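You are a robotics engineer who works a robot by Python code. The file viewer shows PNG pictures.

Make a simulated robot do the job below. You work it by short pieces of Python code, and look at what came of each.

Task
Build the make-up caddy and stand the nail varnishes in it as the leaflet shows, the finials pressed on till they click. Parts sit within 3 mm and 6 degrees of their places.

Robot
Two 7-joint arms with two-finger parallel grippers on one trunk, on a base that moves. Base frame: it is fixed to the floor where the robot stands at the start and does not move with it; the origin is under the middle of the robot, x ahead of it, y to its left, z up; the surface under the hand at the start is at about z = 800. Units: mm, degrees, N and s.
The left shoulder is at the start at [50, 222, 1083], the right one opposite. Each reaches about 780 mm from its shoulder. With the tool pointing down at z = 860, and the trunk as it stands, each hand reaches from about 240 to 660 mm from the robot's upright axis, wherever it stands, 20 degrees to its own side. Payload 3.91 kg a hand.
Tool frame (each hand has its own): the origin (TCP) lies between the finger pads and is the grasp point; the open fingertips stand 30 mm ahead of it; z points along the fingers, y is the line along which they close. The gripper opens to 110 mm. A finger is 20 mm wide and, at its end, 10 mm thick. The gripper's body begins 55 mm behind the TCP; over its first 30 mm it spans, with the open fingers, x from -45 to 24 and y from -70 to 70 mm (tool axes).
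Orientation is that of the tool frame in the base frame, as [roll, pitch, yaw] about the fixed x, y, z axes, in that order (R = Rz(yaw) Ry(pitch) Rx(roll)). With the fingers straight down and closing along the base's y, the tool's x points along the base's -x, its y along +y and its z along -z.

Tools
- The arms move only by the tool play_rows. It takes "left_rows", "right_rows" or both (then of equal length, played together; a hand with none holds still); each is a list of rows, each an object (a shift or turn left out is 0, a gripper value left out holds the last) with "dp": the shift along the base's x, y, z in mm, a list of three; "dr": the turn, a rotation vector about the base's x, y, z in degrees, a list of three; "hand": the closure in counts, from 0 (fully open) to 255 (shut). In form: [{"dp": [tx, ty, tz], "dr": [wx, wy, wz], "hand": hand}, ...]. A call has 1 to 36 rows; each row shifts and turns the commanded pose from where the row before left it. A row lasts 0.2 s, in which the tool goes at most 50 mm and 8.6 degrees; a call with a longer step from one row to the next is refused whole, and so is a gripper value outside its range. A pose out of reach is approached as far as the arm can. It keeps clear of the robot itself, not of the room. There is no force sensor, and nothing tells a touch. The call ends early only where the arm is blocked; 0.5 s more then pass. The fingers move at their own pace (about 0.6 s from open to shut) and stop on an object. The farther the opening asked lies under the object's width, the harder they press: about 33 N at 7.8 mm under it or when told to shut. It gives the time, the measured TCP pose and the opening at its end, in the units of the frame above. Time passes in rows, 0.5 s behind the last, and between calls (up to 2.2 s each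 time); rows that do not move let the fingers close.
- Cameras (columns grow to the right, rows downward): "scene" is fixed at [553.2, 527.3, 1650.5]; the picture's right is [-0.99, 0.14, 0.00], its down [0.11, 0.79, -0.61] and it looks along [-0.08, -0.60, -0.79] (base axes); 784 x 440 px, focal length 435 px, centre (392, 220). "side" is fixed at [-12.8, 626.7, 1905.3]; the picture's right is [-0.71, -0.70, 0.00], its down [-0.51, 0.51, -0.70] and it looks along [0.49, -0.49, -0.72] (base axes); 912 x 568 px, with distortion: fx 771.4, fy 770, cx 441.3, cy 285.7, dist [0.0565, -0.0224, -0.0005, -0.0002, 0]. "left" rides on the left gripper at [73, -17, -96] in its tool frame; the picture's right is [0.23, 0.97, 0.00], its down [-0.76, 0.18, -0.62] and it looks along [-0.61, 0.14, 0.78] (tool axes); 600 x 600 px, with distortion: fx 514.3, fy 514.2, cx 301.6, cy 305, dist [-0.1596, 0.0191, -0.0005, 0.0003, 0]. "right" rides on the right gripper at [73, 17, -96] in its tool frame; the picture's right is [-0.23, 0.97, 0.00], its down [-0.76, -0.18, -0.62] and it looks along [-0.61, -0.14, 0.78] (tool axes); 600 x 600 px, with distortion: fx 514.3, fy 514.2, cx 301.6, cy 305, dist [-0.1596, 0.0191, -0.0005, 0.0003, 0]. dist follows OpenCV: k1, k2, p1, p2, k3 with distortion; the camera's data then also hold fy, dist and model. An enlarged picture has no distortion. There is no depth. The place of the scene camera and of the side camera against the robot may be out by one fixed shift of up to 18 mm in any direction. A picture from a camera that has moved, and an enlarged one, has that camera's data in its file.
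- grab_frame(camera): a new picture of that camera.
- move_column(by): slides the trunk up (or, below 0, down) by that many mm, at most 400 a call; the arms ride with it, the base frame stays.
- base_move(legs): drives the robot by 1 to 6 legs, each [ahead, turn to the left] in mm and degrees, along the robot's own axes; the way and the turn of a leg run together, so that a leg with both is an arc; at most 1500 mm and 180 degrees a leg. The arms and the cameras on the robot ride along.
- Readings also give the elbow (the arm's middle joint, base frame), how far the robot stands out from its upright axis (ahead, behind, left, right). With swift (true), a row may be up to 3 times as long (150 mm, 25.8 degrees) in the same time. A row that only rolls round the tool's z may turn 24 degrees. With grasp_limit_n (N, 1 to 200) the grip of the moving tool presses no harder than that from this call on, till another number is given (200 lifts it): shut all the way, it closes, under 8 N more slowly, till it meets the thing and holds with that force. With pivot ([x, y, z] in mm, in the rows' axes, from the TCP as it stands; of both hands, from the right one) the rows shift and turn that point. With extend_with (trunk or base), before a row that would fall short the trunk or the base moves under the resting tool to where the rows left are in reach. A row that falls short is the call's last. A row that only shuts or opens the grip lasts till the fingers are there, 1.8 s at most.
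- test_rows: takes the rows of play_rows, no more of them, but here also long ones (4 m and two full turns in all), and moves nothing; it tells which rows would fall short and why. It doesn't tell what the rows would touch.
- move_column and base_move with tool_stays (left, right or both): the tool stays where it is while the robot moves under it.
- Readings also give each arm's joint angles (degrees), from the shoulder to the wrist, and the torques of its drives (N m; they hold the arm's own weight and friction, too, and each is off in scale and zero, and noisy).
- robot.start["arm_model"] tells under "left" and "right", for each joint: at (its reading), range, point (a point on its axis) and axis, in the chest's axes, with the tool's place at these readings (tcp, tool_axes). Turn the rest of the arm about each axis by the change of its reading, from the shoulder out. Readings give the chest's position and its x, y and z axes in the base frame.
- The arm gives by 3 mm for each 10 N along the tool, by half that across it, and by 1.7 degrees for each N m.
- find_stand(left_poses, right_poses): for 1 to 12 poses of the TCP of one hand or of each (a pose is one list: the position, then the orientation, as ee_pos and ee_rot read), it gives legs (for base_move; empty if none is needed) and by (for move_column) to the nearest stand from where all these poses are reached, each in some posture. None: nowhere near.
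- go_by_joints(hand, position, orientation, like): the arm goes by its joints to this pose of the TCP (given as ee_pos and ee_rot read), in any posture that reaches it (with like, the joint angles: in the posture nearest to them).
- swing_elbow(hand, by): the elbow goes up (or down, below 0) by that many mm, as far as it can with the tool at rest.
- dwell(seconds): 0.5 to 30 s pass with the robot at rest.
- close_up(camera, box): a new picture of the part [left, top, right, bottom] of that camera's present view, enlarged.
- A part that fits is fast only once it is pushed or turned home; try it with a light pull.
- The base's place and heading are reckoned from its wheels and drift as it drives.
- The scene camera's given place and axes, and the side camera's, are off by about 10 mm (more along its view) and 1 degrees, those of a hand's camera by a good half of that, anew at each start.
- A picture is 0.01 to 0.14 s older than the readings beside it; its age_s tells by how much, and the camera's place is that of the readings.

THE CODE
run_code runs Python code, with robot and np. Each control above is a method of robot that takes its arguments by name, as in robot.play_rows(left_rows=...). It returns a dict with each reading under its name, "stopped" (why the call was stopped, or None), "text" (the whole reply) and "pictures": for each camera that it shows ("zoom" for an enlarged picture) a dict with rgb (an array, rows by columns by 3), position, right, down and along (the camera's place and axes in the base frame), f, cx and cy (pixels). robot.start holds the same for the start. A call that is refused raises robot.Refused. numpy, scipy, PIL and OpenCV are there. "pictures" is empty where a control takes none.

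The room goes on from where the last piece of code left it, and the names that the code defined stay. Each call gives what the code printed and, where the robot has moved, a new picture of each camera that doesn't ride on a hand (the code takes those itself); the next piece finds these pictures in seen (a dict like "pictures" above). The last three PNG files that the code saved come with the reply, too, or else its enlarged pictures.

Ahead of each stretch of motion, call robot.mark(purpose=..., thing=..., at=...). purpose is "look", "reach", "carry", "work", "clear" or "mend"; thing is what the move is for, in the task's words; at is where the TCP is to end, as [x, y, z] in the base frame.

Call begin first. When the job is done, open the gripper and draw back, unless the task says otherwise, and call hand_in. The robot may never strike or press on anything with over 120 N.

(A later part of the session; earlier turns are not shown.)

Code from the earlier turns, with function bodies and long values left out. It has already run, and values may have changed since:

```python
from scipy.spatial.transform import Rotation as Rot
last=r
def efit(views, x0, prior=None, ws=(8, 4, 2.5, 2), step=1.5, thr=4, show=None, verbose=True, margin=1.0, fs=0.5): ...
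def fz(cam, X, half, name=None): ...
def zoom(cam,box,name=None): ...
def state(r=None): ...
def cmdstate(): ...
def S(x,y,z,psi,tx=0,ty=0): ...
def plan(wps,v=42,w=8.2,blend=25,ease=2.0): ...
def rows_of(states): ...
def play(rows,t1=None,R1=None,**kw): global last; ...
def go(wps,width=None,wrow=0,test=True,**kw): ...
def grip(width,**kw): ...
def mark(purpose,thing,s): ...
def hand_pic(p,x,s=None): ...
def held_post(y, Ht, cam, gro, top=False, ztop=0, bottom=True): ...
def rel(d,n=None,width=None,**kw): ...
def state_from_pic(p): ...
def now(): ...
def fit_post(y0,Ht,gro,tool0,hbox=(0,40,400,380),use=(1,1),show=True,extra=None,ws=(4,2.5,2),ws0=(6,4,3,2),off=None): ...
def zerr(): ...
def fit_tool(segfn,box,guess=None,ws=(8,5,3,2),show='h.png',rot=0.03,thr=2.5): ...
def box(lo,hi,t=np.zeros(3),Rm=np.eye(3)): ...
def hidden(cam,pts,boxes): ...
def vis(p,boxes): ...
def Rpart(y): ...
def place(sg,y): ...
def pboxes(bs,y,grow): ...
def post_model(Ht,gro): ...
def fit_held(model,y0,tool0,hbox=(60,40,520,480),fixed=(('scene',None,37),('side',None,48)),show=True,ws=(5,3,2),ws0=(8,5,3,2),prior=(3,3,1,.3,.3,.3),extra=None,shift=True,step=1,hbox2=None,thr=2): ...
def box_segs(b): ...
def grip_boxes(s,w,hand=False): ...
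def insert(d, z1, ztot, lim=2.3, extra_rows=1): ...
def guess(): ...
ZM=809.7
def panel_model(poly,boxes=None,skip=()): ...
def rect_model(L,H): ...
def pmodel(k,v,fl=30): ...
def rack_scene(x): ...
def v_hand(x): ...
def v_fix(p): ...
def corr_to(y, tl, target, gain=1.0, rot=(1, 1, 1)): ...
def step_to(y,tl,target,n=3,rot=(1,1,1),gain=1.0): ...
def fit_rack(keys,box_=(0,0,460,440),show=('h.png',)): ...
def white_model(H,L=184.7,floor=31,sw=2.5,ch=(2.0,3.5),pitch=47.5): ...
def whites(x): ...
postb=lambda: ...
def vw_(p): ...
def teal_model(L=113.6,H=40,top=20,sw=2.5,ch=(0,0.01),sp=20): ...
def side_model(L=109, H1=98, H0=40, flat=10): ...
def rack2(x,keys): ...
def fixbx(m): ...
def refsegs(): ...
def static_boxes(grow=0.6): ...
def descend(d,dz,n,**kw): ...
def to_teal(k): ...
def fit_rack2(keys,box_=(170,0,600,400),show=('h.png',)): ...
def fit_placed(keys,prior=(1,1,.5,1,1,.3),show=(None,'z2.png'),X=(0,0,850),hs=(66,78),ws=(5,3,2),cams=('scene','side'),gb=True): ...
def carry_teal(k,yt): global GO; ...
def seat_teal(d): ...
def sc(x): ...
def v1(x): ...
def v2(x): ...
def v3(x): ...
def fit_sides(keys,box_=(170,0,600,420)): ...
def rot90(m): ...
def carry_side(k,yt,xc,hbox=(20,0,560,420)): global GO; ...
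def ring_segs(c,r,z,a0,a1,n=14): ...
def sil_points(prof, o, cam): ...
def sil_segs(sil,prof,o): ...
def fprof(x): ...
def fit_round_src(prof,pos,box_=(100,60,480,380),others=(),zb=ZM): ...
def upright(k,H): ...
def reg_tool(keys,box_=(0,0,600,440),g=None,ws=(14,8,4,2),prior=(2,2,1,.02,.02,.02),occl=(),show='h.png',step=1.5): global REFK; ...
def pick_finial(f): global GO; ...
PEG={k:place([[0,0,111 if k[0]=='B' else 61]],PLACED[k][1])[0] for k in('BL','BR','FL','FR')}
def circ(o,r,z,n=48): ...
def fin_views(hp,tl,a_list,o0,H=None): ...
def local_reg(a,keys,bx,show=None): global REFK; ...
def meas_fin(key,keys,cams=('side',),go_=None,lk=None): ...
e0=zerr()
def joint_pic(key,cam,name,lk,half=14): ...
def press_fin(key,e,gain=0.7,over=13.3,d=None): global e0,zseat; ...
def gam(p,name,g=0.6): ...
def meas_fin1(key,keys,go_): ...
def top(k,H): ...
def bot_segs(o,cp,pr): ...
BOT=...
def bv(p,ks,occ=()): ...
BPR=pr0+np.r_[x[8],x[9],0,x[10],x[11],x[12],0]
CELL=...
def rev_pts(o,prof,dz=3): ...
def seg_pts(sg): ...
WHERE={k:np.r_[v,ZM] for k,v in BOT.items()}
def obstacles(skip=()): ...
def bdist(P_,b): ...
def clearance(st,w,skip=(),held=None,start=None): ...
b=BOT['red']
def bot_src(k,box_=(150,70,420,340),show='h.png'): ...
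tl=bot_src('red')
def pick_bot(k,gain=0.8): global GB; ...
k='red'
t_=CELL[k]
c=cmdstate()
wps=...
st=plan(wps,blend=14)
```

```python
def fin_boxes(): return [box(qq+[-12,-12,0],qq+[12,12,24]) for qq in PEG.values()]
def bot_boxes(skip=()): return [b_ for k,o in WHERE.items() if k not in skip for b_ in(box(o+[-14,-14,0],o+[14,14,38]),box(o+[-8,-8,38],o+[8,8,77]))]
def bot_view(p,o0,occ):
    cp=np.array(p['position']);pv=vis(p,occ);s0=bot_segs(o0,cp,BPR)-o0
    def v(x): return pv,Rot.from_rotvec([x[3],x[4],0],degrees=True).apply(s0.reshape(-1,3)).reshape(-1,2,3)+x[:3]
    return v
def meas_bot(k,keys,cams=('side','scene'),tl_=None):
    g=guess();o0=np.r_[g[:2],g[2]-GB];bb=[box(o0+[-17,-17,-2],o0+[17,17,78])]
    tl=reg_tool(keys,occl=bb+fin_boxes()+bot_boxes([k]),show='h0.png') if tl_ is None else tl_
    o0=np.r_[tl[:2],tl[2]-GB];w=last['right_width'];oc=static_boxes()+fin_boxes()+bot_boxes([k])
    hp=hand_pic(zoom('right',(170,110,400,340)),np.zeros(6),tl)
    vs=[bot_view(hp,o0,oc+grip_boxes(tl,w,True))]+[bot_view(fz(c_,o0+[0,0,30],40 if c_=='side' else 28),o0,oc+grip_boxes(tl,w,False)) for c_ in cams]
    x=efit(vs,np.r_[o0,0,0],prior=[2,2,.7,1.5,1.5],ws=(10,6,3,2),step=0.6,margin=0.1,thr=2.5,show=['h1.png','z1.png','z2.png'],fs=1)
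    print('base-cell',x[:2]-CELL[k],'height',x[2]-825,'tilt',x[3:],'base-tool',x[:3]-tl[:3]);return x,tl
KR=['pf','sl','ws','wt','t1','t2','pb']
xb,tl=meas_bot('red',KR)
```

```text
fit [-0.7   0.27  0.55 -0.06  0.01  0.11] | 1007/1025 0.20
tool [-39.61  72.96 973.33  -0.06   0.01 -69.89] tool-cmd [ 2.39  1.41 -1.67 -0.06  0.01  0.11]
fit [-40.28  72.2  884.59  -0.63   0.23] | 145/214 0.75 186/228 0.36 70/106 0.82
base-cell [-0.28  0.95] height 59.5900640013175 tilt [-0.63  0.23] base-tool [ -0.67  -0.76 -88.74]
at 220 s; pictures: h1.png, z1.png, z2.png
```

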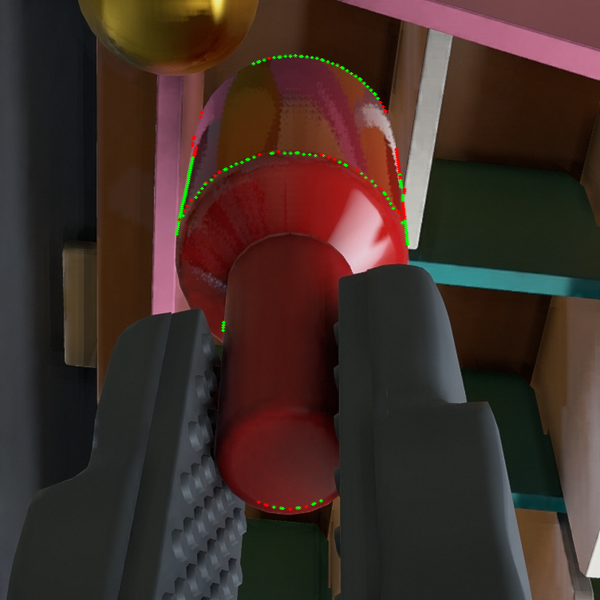

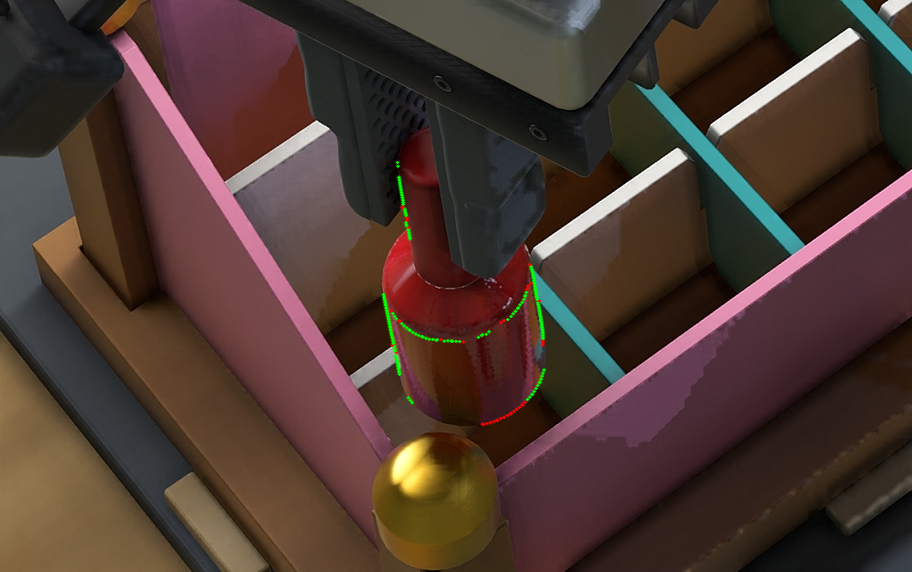

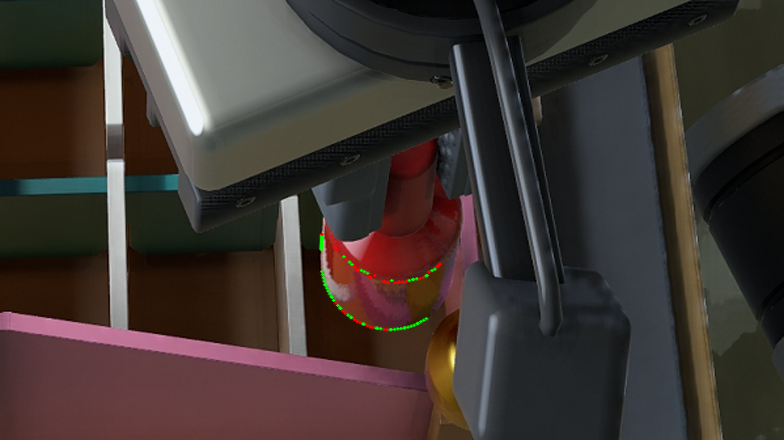

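```python
def lower_bot(k,xb,gain=0.6,extra=1.0):
    global e0
    e0=zerr();d=-gain*(xb[:2]-CELL[k]);h=xb[2]-825+extra;c=cmdstate()+np.r_[d,0,0,0,0]
    zs=[5,17,32,h-14,h-6,h-2,h] if h>50 else list(np.linspace(5,h-6,3))+[h-2,h]
    rows,t1,R1=rows_of([c-[0,0,z,0,0,0] for z in zs]);play(rows,t1,R1);print('held',zerr()-e0)
lower_bot('red',xb)
xb,tl=meas_bot('red',KR)
```

```text
t 222.0 rows 7 meas [-40.04  68.98 914.68   0.03   0.22 -69.89] err [ 1.79 -2.    0.27  0.03  0.22  0.11] w 14.2 stopped None
   q [101.8, 23.6, -99.8, 104.0, -80.5, 82.6, -10.0] tau [10.52, -1.39, 6.09, -2.52, -0.21, -0.25, 0.24] elbow z 1139.5 chest [97.4, 225.1, 1083.1]
held 2.5834753577943275
fit [ 0.54  0.08 -0.25 -0.12  0.09  0.1 ] | 663/681 0.22
tool [-38.01  71.41 914.52  -0.12   0.09 -69.9 ] tool-cmd [ 3.83  0.43  0.11 -0.12  0.09  0.1 ]
fit [-39.32  71.73 826.42   0.48   1.02] | 67/81 0.47 36/56 0.65 37/48 0.52
base-cell [0.68 0.48] height 1.4174315803251147 tilt [0.48 1.02] base-tool [ -1.31   0.32 -88.1 ]
at 222 s; pictures: scene, side, h1.png, z1.png, z2.png
```

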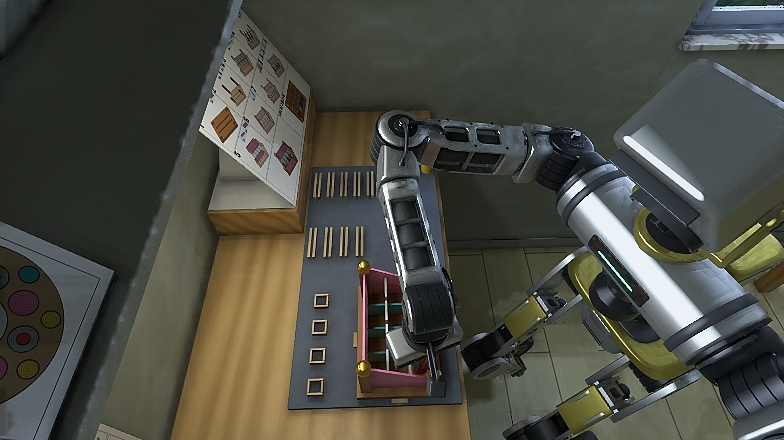

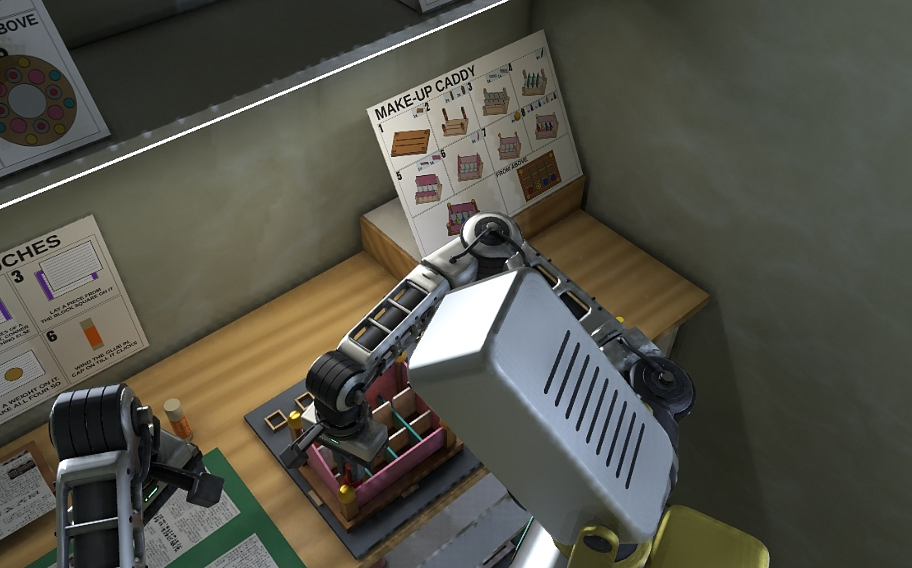

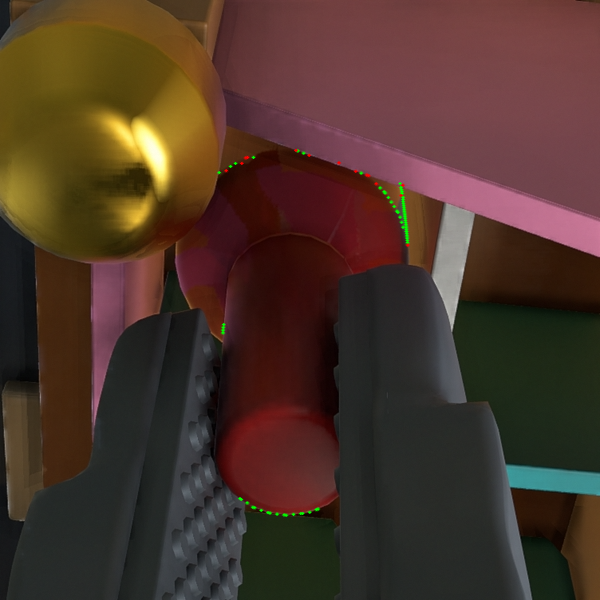

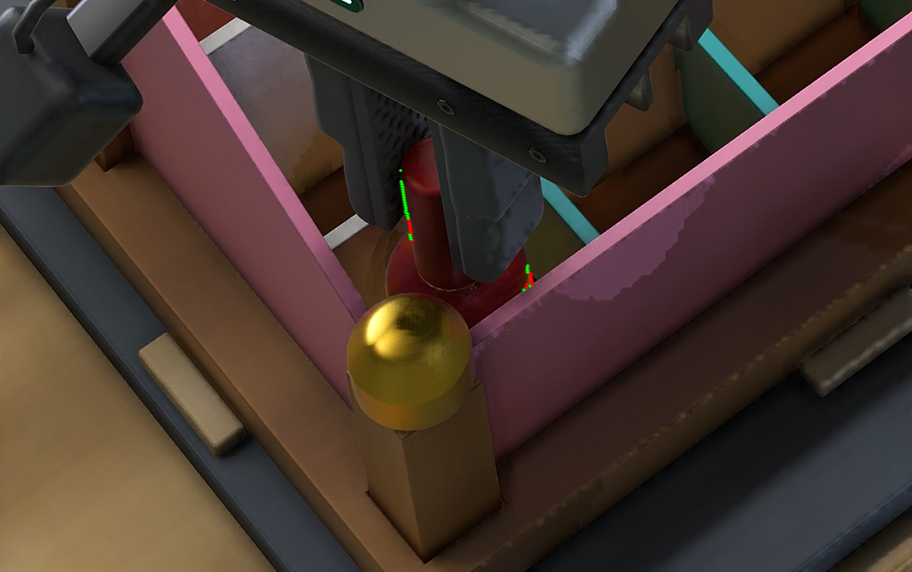

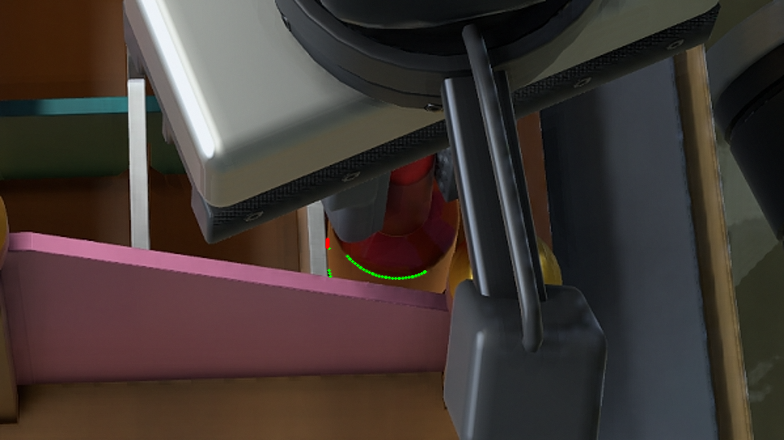

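```python
def to_bot(prev,k,psi,via):
    WHERE[prev]=np.r_[CELL[prev],825]
    c=cmdstate();mark('clear',prev+' nail varnish',np.r_[c[:2],950]);grip(23)
    b=BOT[k];mark('reach',k+' nail varnish',np.r_[b,897.7])
    wps=[S(c[0],c[1],958,c[5])]+via+[S(b[0]-2,b[1]+0.3,955,psi),S(b[0]-2,b[1]+0.3,928,psi)]
    st=plan(wps,blend=15);clearance(st[2:],31,start=st[1]);print(len(st))
    go(wps,blend=15,width=31,wrow=4)
    zoom('right',(0,0,600,600),'h0.png');return bot_src(k)
b=BOT['yellow']
for psi in(-70,-80,-90):
    rows,_,_=rows_of([S(-42,71,958,-70),S(b[0]-2,b[1],955,psi),S(b[0]-2,b[1],897,psi)]);print(psi,robot.test_rows(right_rows=rows)['text'][:200])
tl=to_bot('red','yellow',-75,[])
```

```text
-70 every row is in reach
-80 every row is in reach
-90 every row is in reach
t 222.6 rows 1 meas [-39.43  70.76 911.88  -0.07   0.19 -69.89] err [ 2.4  -0.22 -2.53 -0.07  0.19  0.11] w 23.1 stopped None
   q [101.7, 23.6, -100.0, 104.1, -80.8, 82.3, -9.8] tau [11.68, -0.64, 7.03, -2.39, -0.04, -0.02, 0.21] elbow z 1135.7 chest [97.7, 225.2, 1083.0]
[(12.6, 'yellow', [-97.0, -454.0, 928.0, -75.0]), (25.9, 'red', [-43.0, 57.0, 958.0, -70.0]), (26.5, 'finFR', [-58.0, -79.0, 957.0, -71.0]), (38.1, 'sr', [-58.0, -87.0, 957.0, -72.0]), (39.1, 'sl', [-43.0, 57.0, 958.0, -70.0])]
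16
t 226.2 rows 16 meas [ -94.98 -454.14  927.28    0.11    0.34  -74.79] err [ 2.04 -0.48 -0.72  0.11  0.34  0.21] w 30.7 stopped None
   q [89.6, 129.8, -83.4, 123.1, -86.1, 95.4, -90.3] tau [-2.12, -0.15, 6.88, -1.65, -0.19, 0.05, 0.18] elbow z 1087.3 chest [97.1, 225.9, 1085.4]
fit [-0.25 -0.22 -0.79] | 236/310 0.60
tool [ -94.07 -453.47  926.05    0.      0.    -75.  ] tool-cmd [ 2.94  0.19 -1.95  0.    0.    0.  ] bottle-tool [-0.94 -0.49]
at 226 s; pictures: scene, side, h0.png, h.png
```

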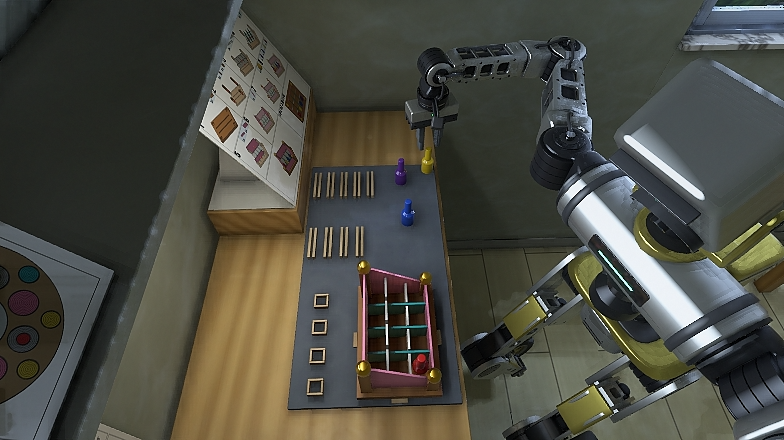

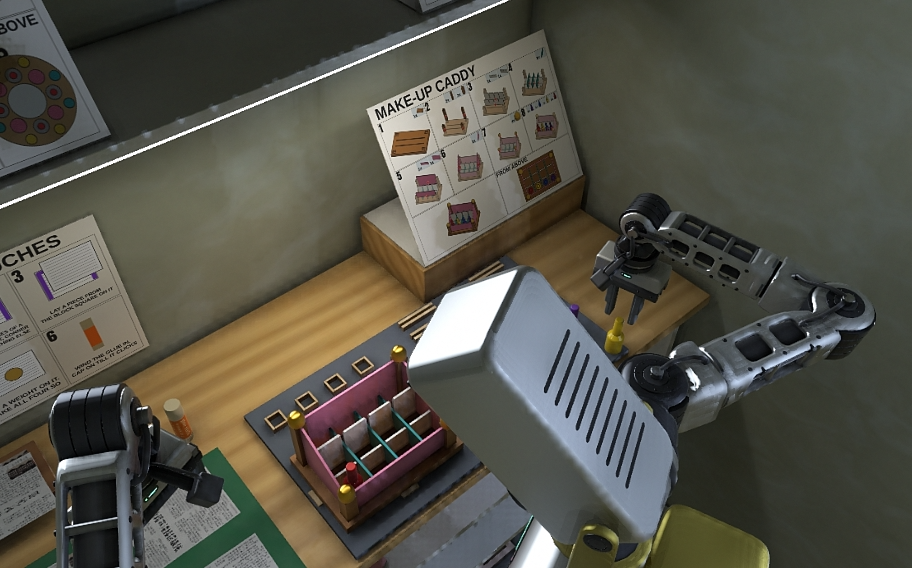

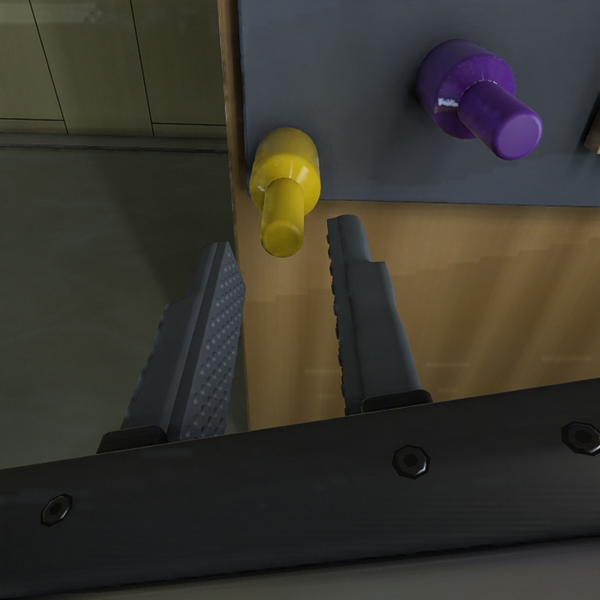

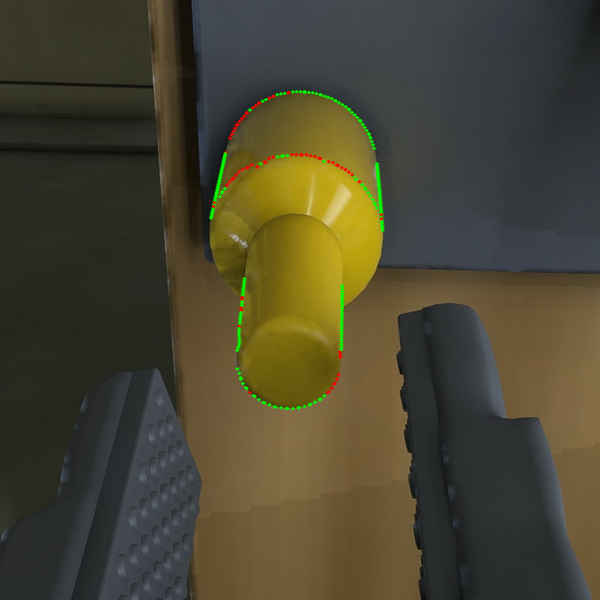

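```python
def check_bot(k,show=('z1.png','z2.png'),extra=()):
    o0=np.r_[CELL[k],825.2];oc=static_boxes()+fin_boxes()+bot_boxes([k])+grip_boxes(state(),last['right_width'],False)
    ps=[fz('side',o0+[0,0,50],30),fz('scene',o0+[0,0,50],22)]+list(extra);vs=[bot_view(p,o0,oc) for p in ps]
    x=efit([lambda x,v=v:v(np.r_[x[:2],825.2,0,0]) for v in vs],o0[:2],ws=(12,7,4,2),step=0.6,margin=0.1,thr=2.5,show=list(show),fs=1)
    print(k,'off by',x-CELL[k]);WHERE[k]=np.r_[x,825.2]
check_bot('red')
def carry_bot(k,psi,via):
    pick_bot(k);t_=CELL[k];mark('carry',k+' nail varnish',np.r_[t_,825+GB]);c=cmdstate()
    wps=[S(c[0],c[1],945,c[5])]+via+[S(t_[0]-2.5,t_[1]-0.3,1004,psi),S(t_[0]-2.5,t_[1]-0.3,975,psi)]
    st=plan(wps,blend=14);clearance(st,16,skip=[k],held=GB,start=cmdstate());print(len(st))
    go(wps,blend=14)
carry_bot('yellow',-80,[S(-85,-330,1000,-77),S(-50,-130,1008,-80)])
KY=['pf','sl','ws','wt','t1','t2','t3','pb']
xb,tl=meas_bot('yellow',KY)
```

```text
fit [-39.01  70.88] | 91/118 0.54 162/222 0.36
red off by [ 0.99 -0.37]
t 227.2 rows 3 meas [ -95.96 -454.34  898.98    0.11    0.34  -74.79] err [ 1.81 -0.3  -0.67  0.11  0.34  0.21] w 30.7 stopped None
   q [88.9, 130.3, -89.1, 123.7, -89.1, 89.8, -90.5] tau [-2.14, -0.35, 6.48, -1.42, -0.14, -0.01, 0.26] elbow z 1087.0 chest [97.1, 225.9, 1085.4]
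t 227.8 rows 1 meas [ -96.06 -454.35  899.08    0.11    0.34  -74.79] err [ 1.71 -0.31 -0.57  0.11  0.34  0.21] w 14.0 stopped None
   q [88.9, 130.3, -89.1, 123.7, -89.1, 89.8, -90.5] tau [-1.52, -1.01, 6.77, -1.8, -0.04, 0.0, 0.15] elbow z 1087.0 chest [97.1, 225.9, 1085.4]
GB 88.89124631680238
[(10.9, 'pf', [-42.0, 23.0, 975.0, -80.0]), (17.7, 'finFR', [-48.0, -80.0, 1007.0, -80.0]), (17.8, 'ws', [-42.0, 23.0, 975.0, -80.0]), (18.9, 't1', [-42.0, 23.0, 975.0, -80.0]), (19.0, 't2', [-42.0, 23.0, 975.0, -80.0])]
15
t 231.3 rows 15 meas [-39.46  24.09 972.28  -0.12   0.08 -79.69] err [ 3.04  0.64 -2.72 -0.12  0.08  0.31] w 14.0 stopped None
   q [96.0, 32.5, -81.4, 111.0, -80.9, 99.2, 0.5] tau [11.42, -0.51, 7.23, -1.98, -0.02, -0.01, 0.13] elbow z 1111.6 chest [96.5, 224.6, 1081.8]
fit [-0.7  -0.22  0.2   0.   -0.16  0.39] | 1403/1440 0.20
tool [-39.81  23.91 973.28   0.    -0.16 -79.61] tool-cmd [ 2.69  0.46 -1.72  0.   -0.16  0.39]
fit [-39.59  23.35 886.29  -0.1   -0.16] | 197/224 0.45 232/258 0.30 43/70 0.88
base-cell [ 0.41 -0.4 ] height 61.28571953105427 tilt [-0.1  -0.16] base-tool [  0.23  -0.55 -87.  ]
at 231 s; pictures: scene, side, h1.png, z1.png, z2.png
```

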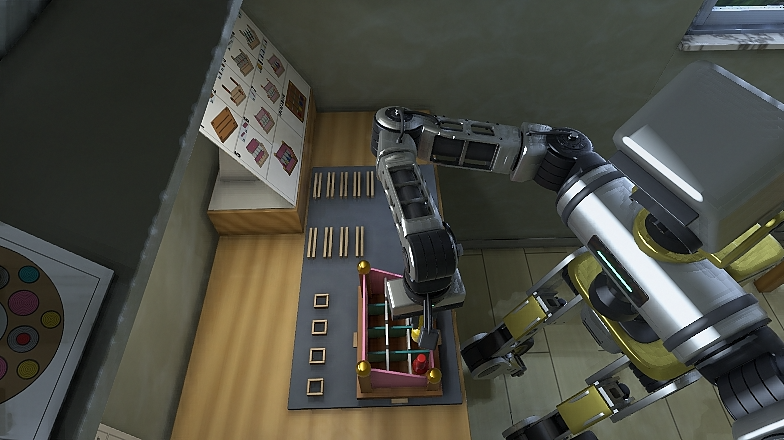

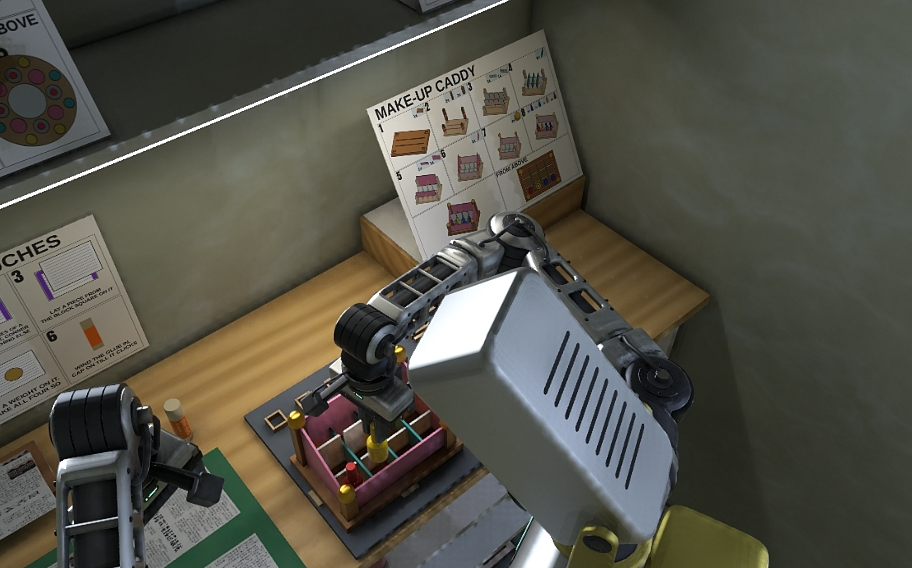

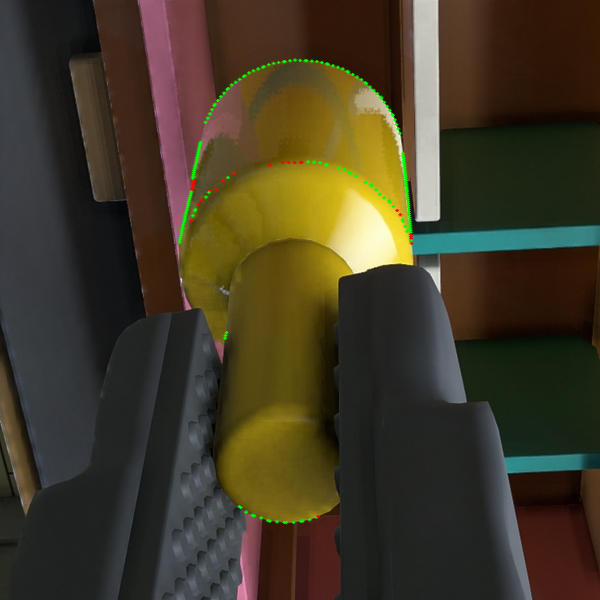

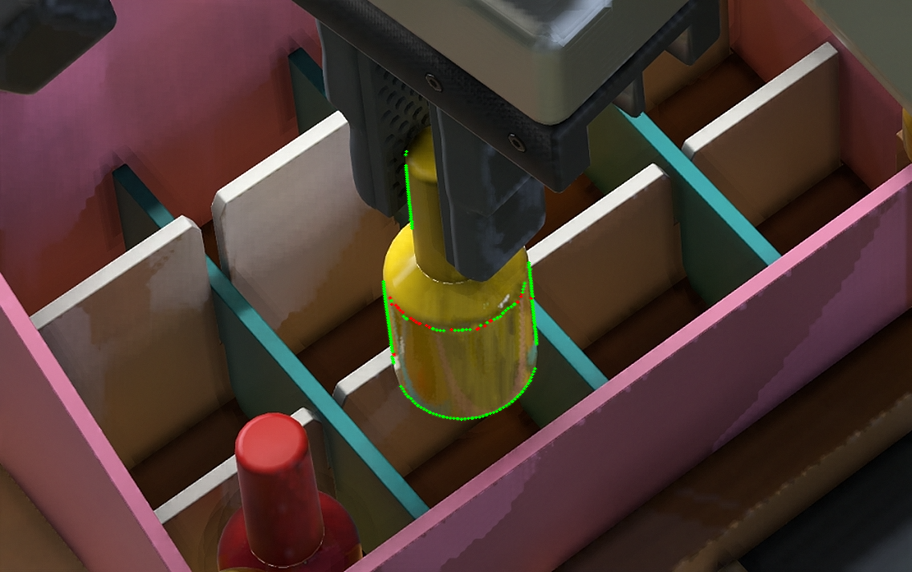

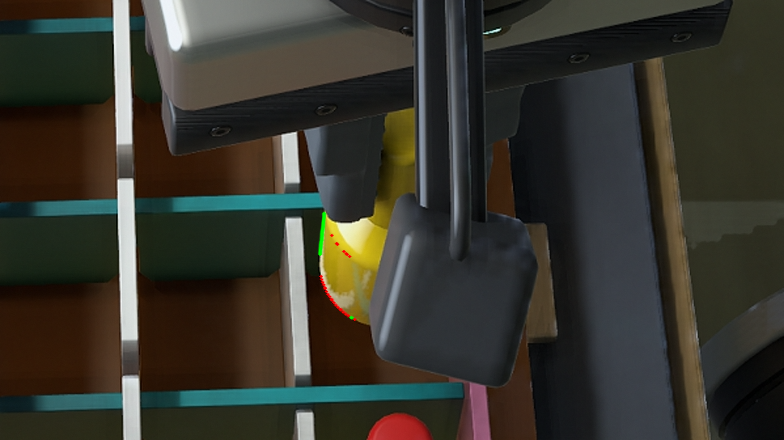

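```python
xa=xb.copy();xa[0]+=0.6;xa[2]=825+60.3
lower_bot('yellow',xa,gain=0.7,extra=0.4)
xb,tl=meas_bot('yellow',KY)
```

```text
t 233.0 rows 7 meas [-40.47  23.18 913.88  -0.1   -0.02 -79.99] err [ 2.74 -0.55 -0.42 -0.1  -0.02  0.01] w 14.0 stopped None
   q [89.7, 32.9, -85.8, 112.6, -88.6, 94.0, 1.0] tau [11.09, -1.91, 6.98, -2.01, -0.1, -0.12, 0.22] elbow z 1085.6 chest [96.4, 224.4, 1081.8]
held 1.3024395011112802
fit [ 0.04  0.53 -0.1   0.02 -0.14 -0.01] | 1085/1120 0.21
tool [-39.75  25.14 913.58   0.02  -0.14 -80.01] tool-cmd [ 3.46  1.41 -0.72  0.02 -0.14 -0.01]
fit [-39.61  24.34 825.47  -0.43  -0.27] | 135/155 0.13 86/94 0.13 52/53 0.37
base-cell [0.39 0.59] height 0.46959804219000034 tilt [-0.43 -0.27] base-tool [  0.15  -0.8  -88.11]
at 233 s; pictures: scene, side, h1.png, z1.png, z2.png
```

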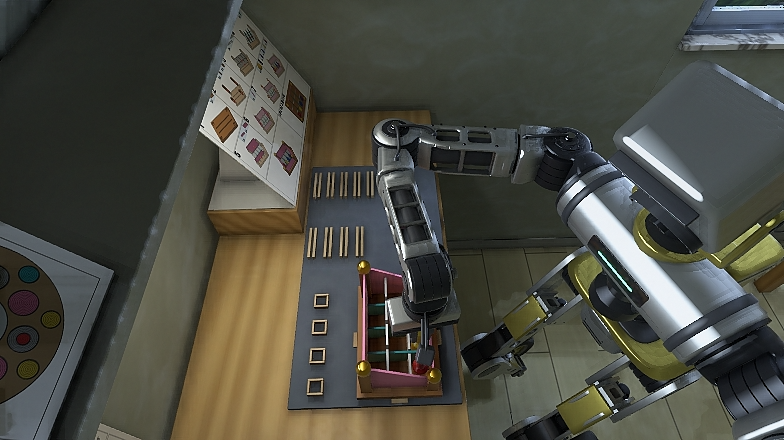

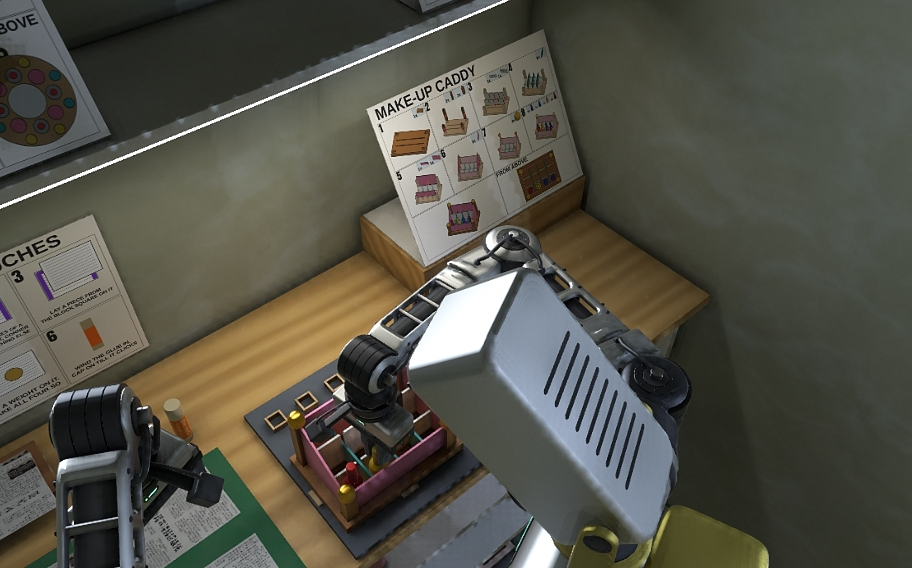

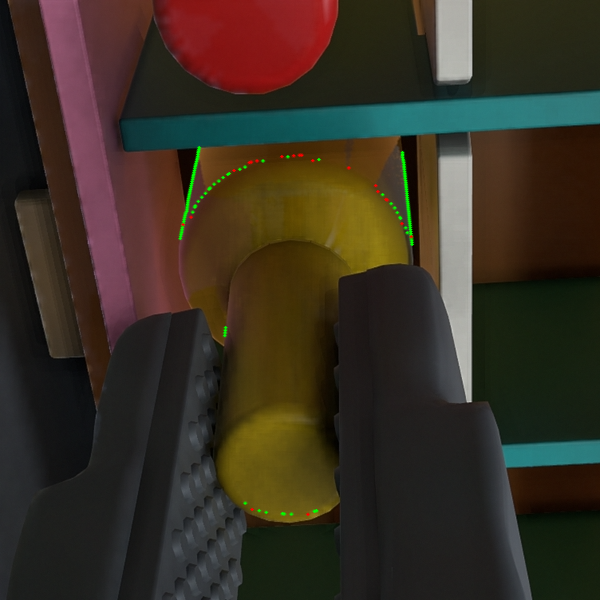

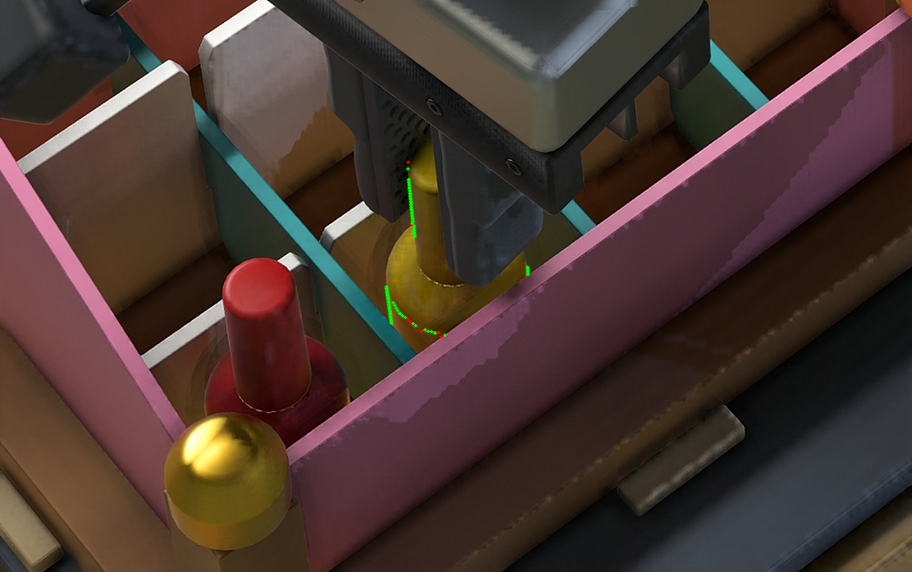

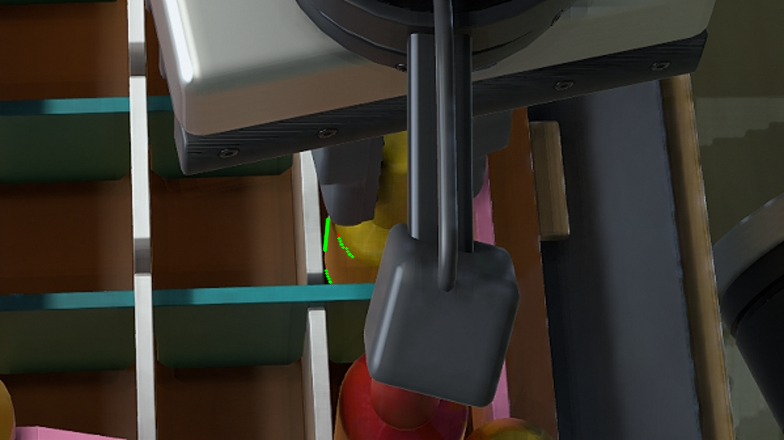

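```python
tl=to_bot('yellow','blue',-88,[])
check_bot('yellow')
```

```text
t 233.6 rows 1 meas [-40.48  23.28 913.78  -0.2   -0.03 -79.99] err [ 2.73 -0.45 -0.52 -0.2  -0.03  0.01] w 23.1 stopped None
   q [89.8, 32.9, -85.8, 112.6, -88.5, 94.0, 1.1] tau [11.33, -0.88, 7.04, -1.54, -0.13, -0.08, 0.16] elbow z 1084.8 chest [96.5, 224.5, 1081.7]
[(12.6, 'blue', [-37.0, -289.0, 928.0, -88.0]), (25.5, 'finFR', [-41.0, -105.0, 957.0, -83.0]), (25.9, 'yellow', [-43.0, 11.0, 958.0, -80.0]), (29.5, 'sr', [-41.0, -90.0, 957.0, -83.0]), (43.9, 'wt', [-41.0, -82.0, 957.0, -83.0])]
11
t 236.2 rows 11 meas [ -34.26 -288.53  928.58   -0.1     0.1   -87.79] err [ 2.82  0.48  0.58 -0.1   0.1   0.21] w 31.2 stopped None
   q [88.0, 99.3, -80.3, 131.6, -84.6, 95.6, -38.3] tau [3.18, -1.58, 6.66, -1.65, -0.13, 0.05, 0.18] elbow z 1088.8 chest [98.0, 226.2, 1081.9]
fit [ 0.99 -1.09 -1.63] | 276/312 0.25
tool [ -33.14 -288.28  926.24    0.      0.    -88.  ] tool-cmd [ 3.95  0.73 -1.76  0.    0.    0.  ] bottle-tool [-1.95 -1.03]
fit [-39.66  24.48] | 126/158 0.36 228/277 0.26
yellow off by [0.34 0.73]
at 236 s; pictures: scene, side, h.png, z1.png, z2.png
```

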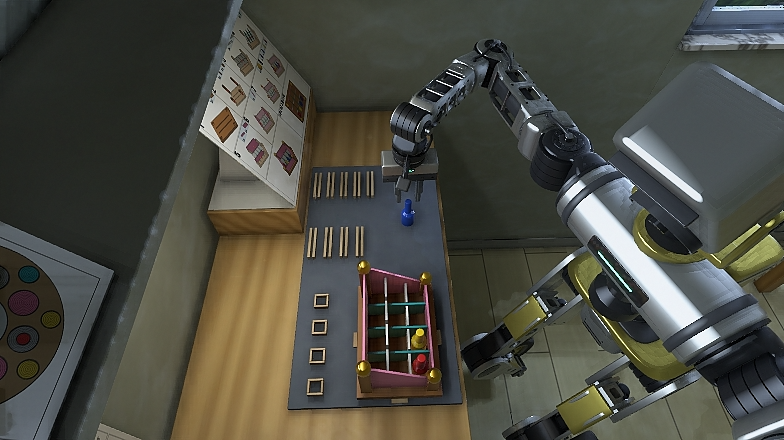

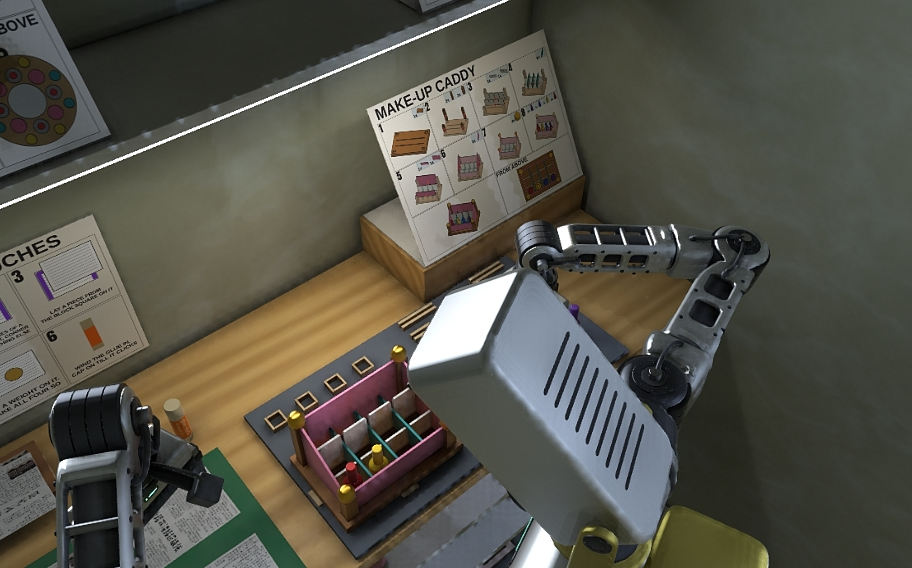

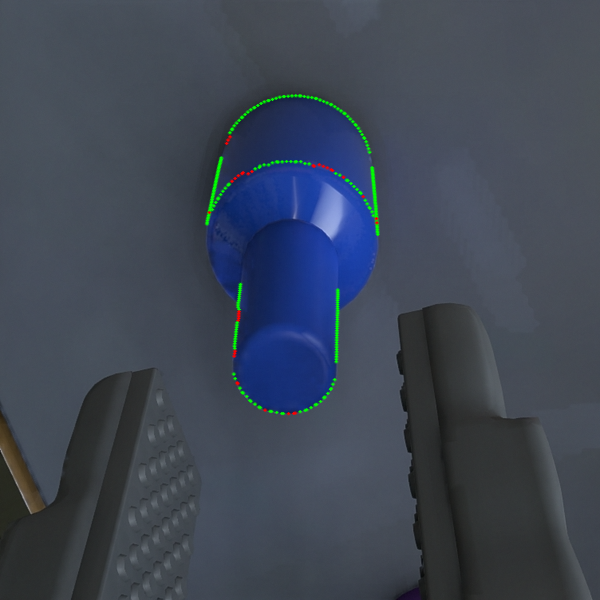

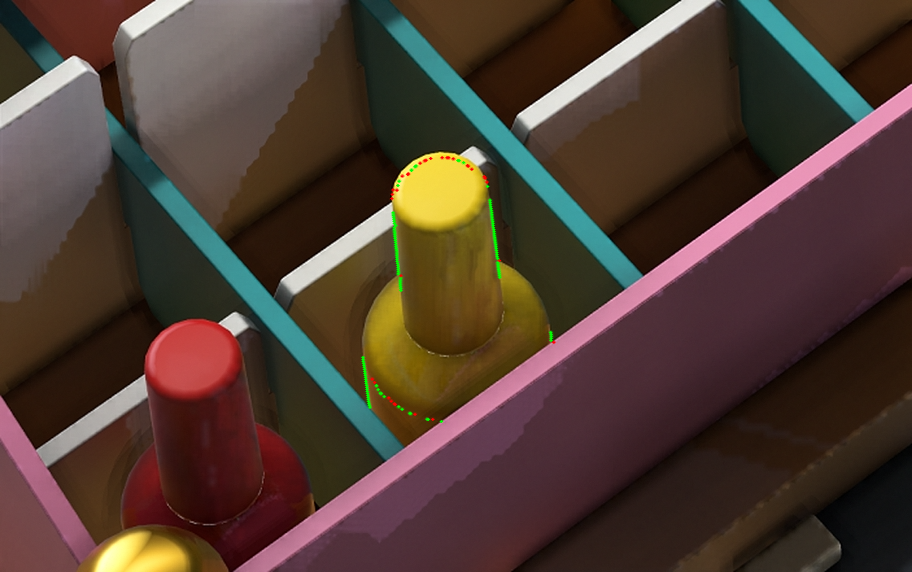

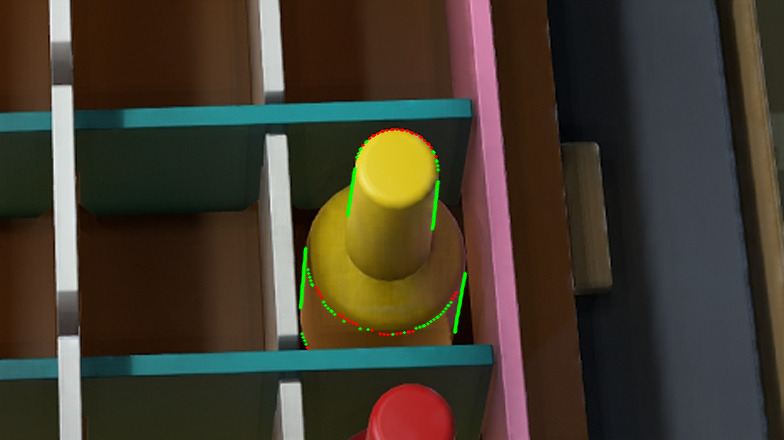

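```python
carry_bot('blue',-90,[S(-38,-240,1000,-89),S(-42,-130,1008,-90)])
KBl=['pf','sl','sr','ws','wt','t1','t2','t3','pb']
xb,tl=meas_bot('blue',KBl)
```

```text
t 237.2 rows 3 meas [ -37.41 -290.08  898.38   -0.1     0.1   -87.79] err [ 1.23 -0.24 -1.08 -0.1   0.1   0.21] w 31.2 stopped None
   q [84.4, 100.4, -83.8, 132.5, -88.9, 89.9, -38.7] tau [2.85, 0.62, 6.54, -1.48, -0.11, -0.03, 0.19] elbow z 1086.7 chest [97.9, 226.2, 1081.9]
t 237.8 rows 1 meas [ -36.29 -291.16  897.48   -0.1     0.1   -87.79] err [ 2.35 -1.33 -1.98 -0.1   0.1   0.21] w 14.3 stopped None
   q [84.4, 100.3, -83.8, 132.3, -88.8, 89.9, -38.8] tau [3.01, -0.76, 6.47, -1.69, -0.12, -0.1, 0.23] elbow z 1086.1 chest [97.9, 226.2, 1081.9]
GB 88.63072517442447
[(11.2, 'pf', [-42.0, -24.0, 975.0, -90.0]), (17.6, 'finFR', [-42.0, -87.0, 1006.0, -90.0]), (18.1, 'ws', [-42.0, -24.0, 975.0, -90.0]), (19.2, 't2', [-42.0, -24.0, 975.0, -90.0]), (19.3, 't3', [-42.0, -24.0, 975.0, -90.0])]
10
t 240.3 rows 10 meas [-39.68 -24.61 973.68  -0.     0.   -89.99] err [ 2.82 -0.56 -1.32 -0.    0.    0.01] w 14.3 stopped None
   q [95.3, 41.7, -79.6, 117.9, -79.8, 100.3, 8.7] tau [10.94, -0.6, 6.9, -2.62, 0.0, 0.0, 0.15] elbow z 1107.1 chest [98.0, 226.3, 1081.7]
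fit [-0.22  0.16 -0.88  0.13 -0.01  0.06] | 1269/1380 0.23
tool [-38.76 -22.91 973.08   0.13  -0.01 -89.94] tool-cmd [ 3.74  1.14 -1.92  0.13 -0.01  0.06]
fit [-39.02 -21.73 886.02   0.23   0.2 ] | 196/241 0.35 227/263 0.26 66/82 0.43
base-cell [0.98 2.02] height 61.024823541103274 tilt [0.23 0.2 ] base-tool [ -0.26   1.18 -87.06]
at 240 s; pictures: scene, side, h1.png, z1.png, z2.png
```

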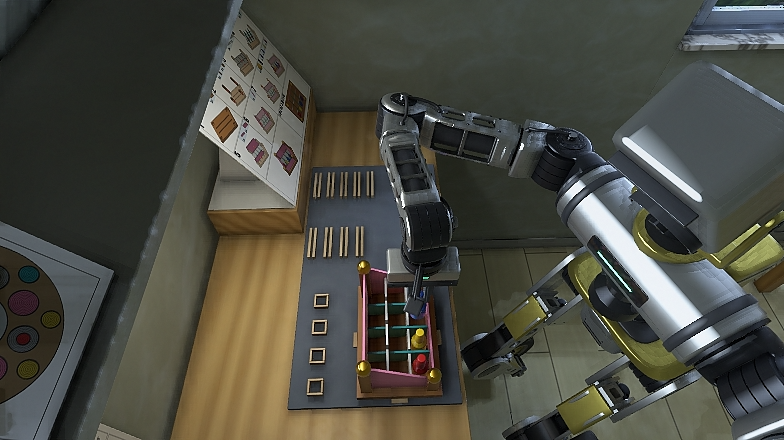

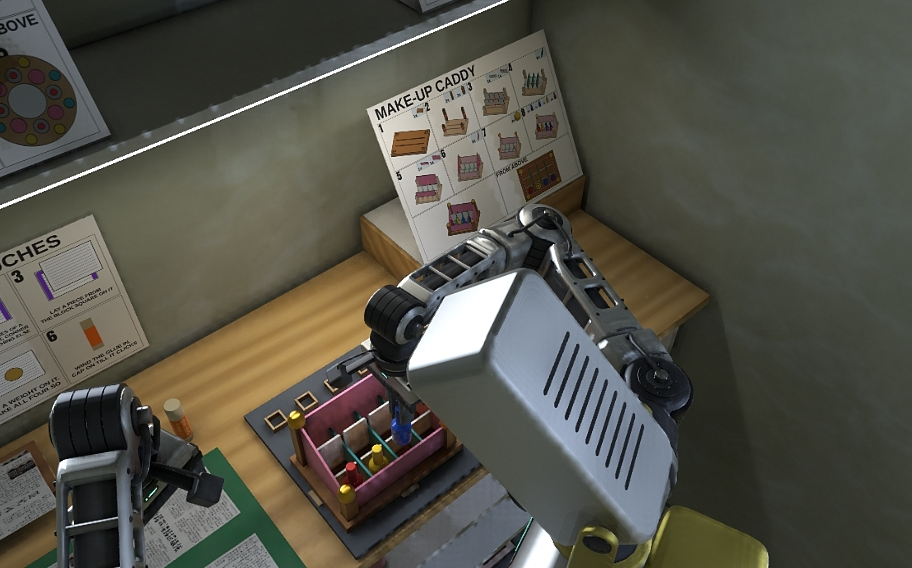

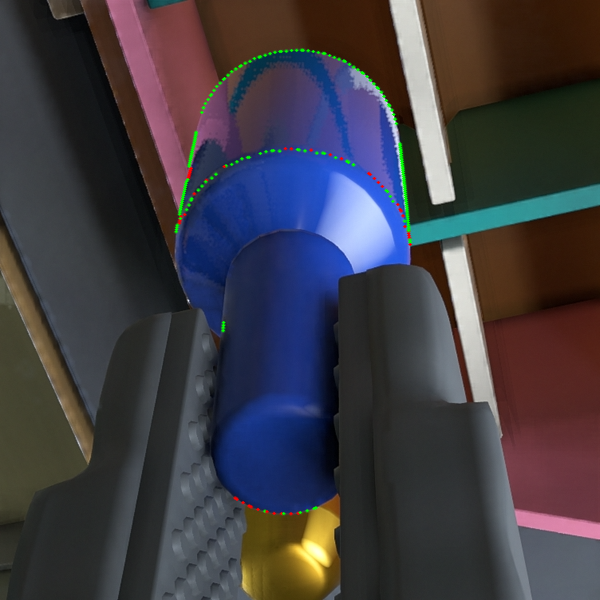

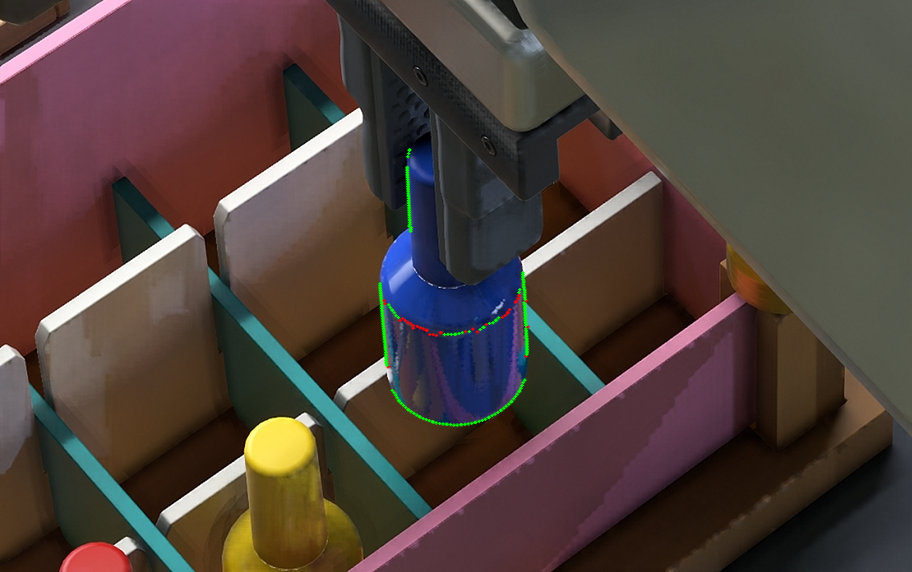

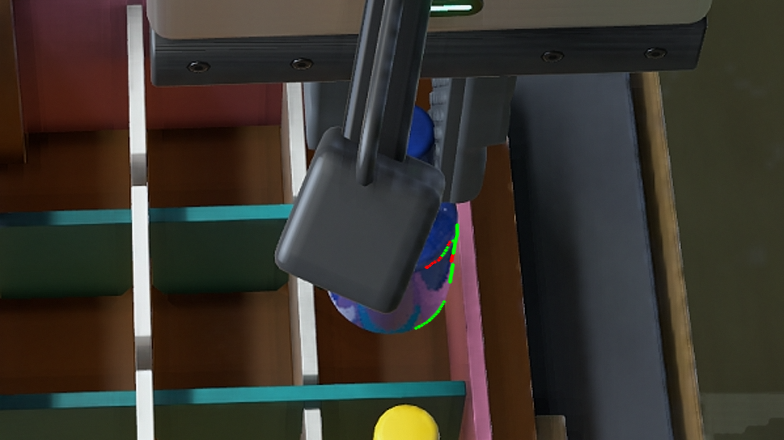

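```python
xa=xb.copy();xa[0]+=0.4;xa[2]=825+60.3
lower_bot('blue',xa,gain=0.8,extra=0.4)
xb,tl=meas_bot('blue',KBl)
```

```text
t 241.8 rows 7 meas [-40.84 -25.04 913.78  -0.     0.   -89.99] err [ 2.76  0.63 -0.52 -0.    0.    0.01] w 14.3 stopped None
   q [88.8, 42.9, -85.0, 120.4, -88.5, 94.1, 8.7] tau [10.22, -1.66, 6.62, -0.99, -0.19, -0.02, 0.23] elbow z 1085.0 chest [98.3, 225.1, 1085.9]
held 0.8042573813241916
fit [ 0.22 -0.07 -0.15  0.07 -0.07  0.03] | 969/1036 0.18
tool [-39.67 -23.87 913.91   0.07  -0.07 -89.97] tool-cmd [ 3.93  1.79 -0.39  0.07 -0.07  0.03]
fit [-39.9  -23.04 825.53  -0.08   0.03] | 160/171 0.28 76/91 0.18 59/66 0.39
base-cell [0.1  0.71] height 0.5295394969064091 tilt [-0.08  0.03] base-tool [ -0.23   0.83 -88.38]
at 242 s; pictures: scene, side, h1.png, z1.png, z2.png
```

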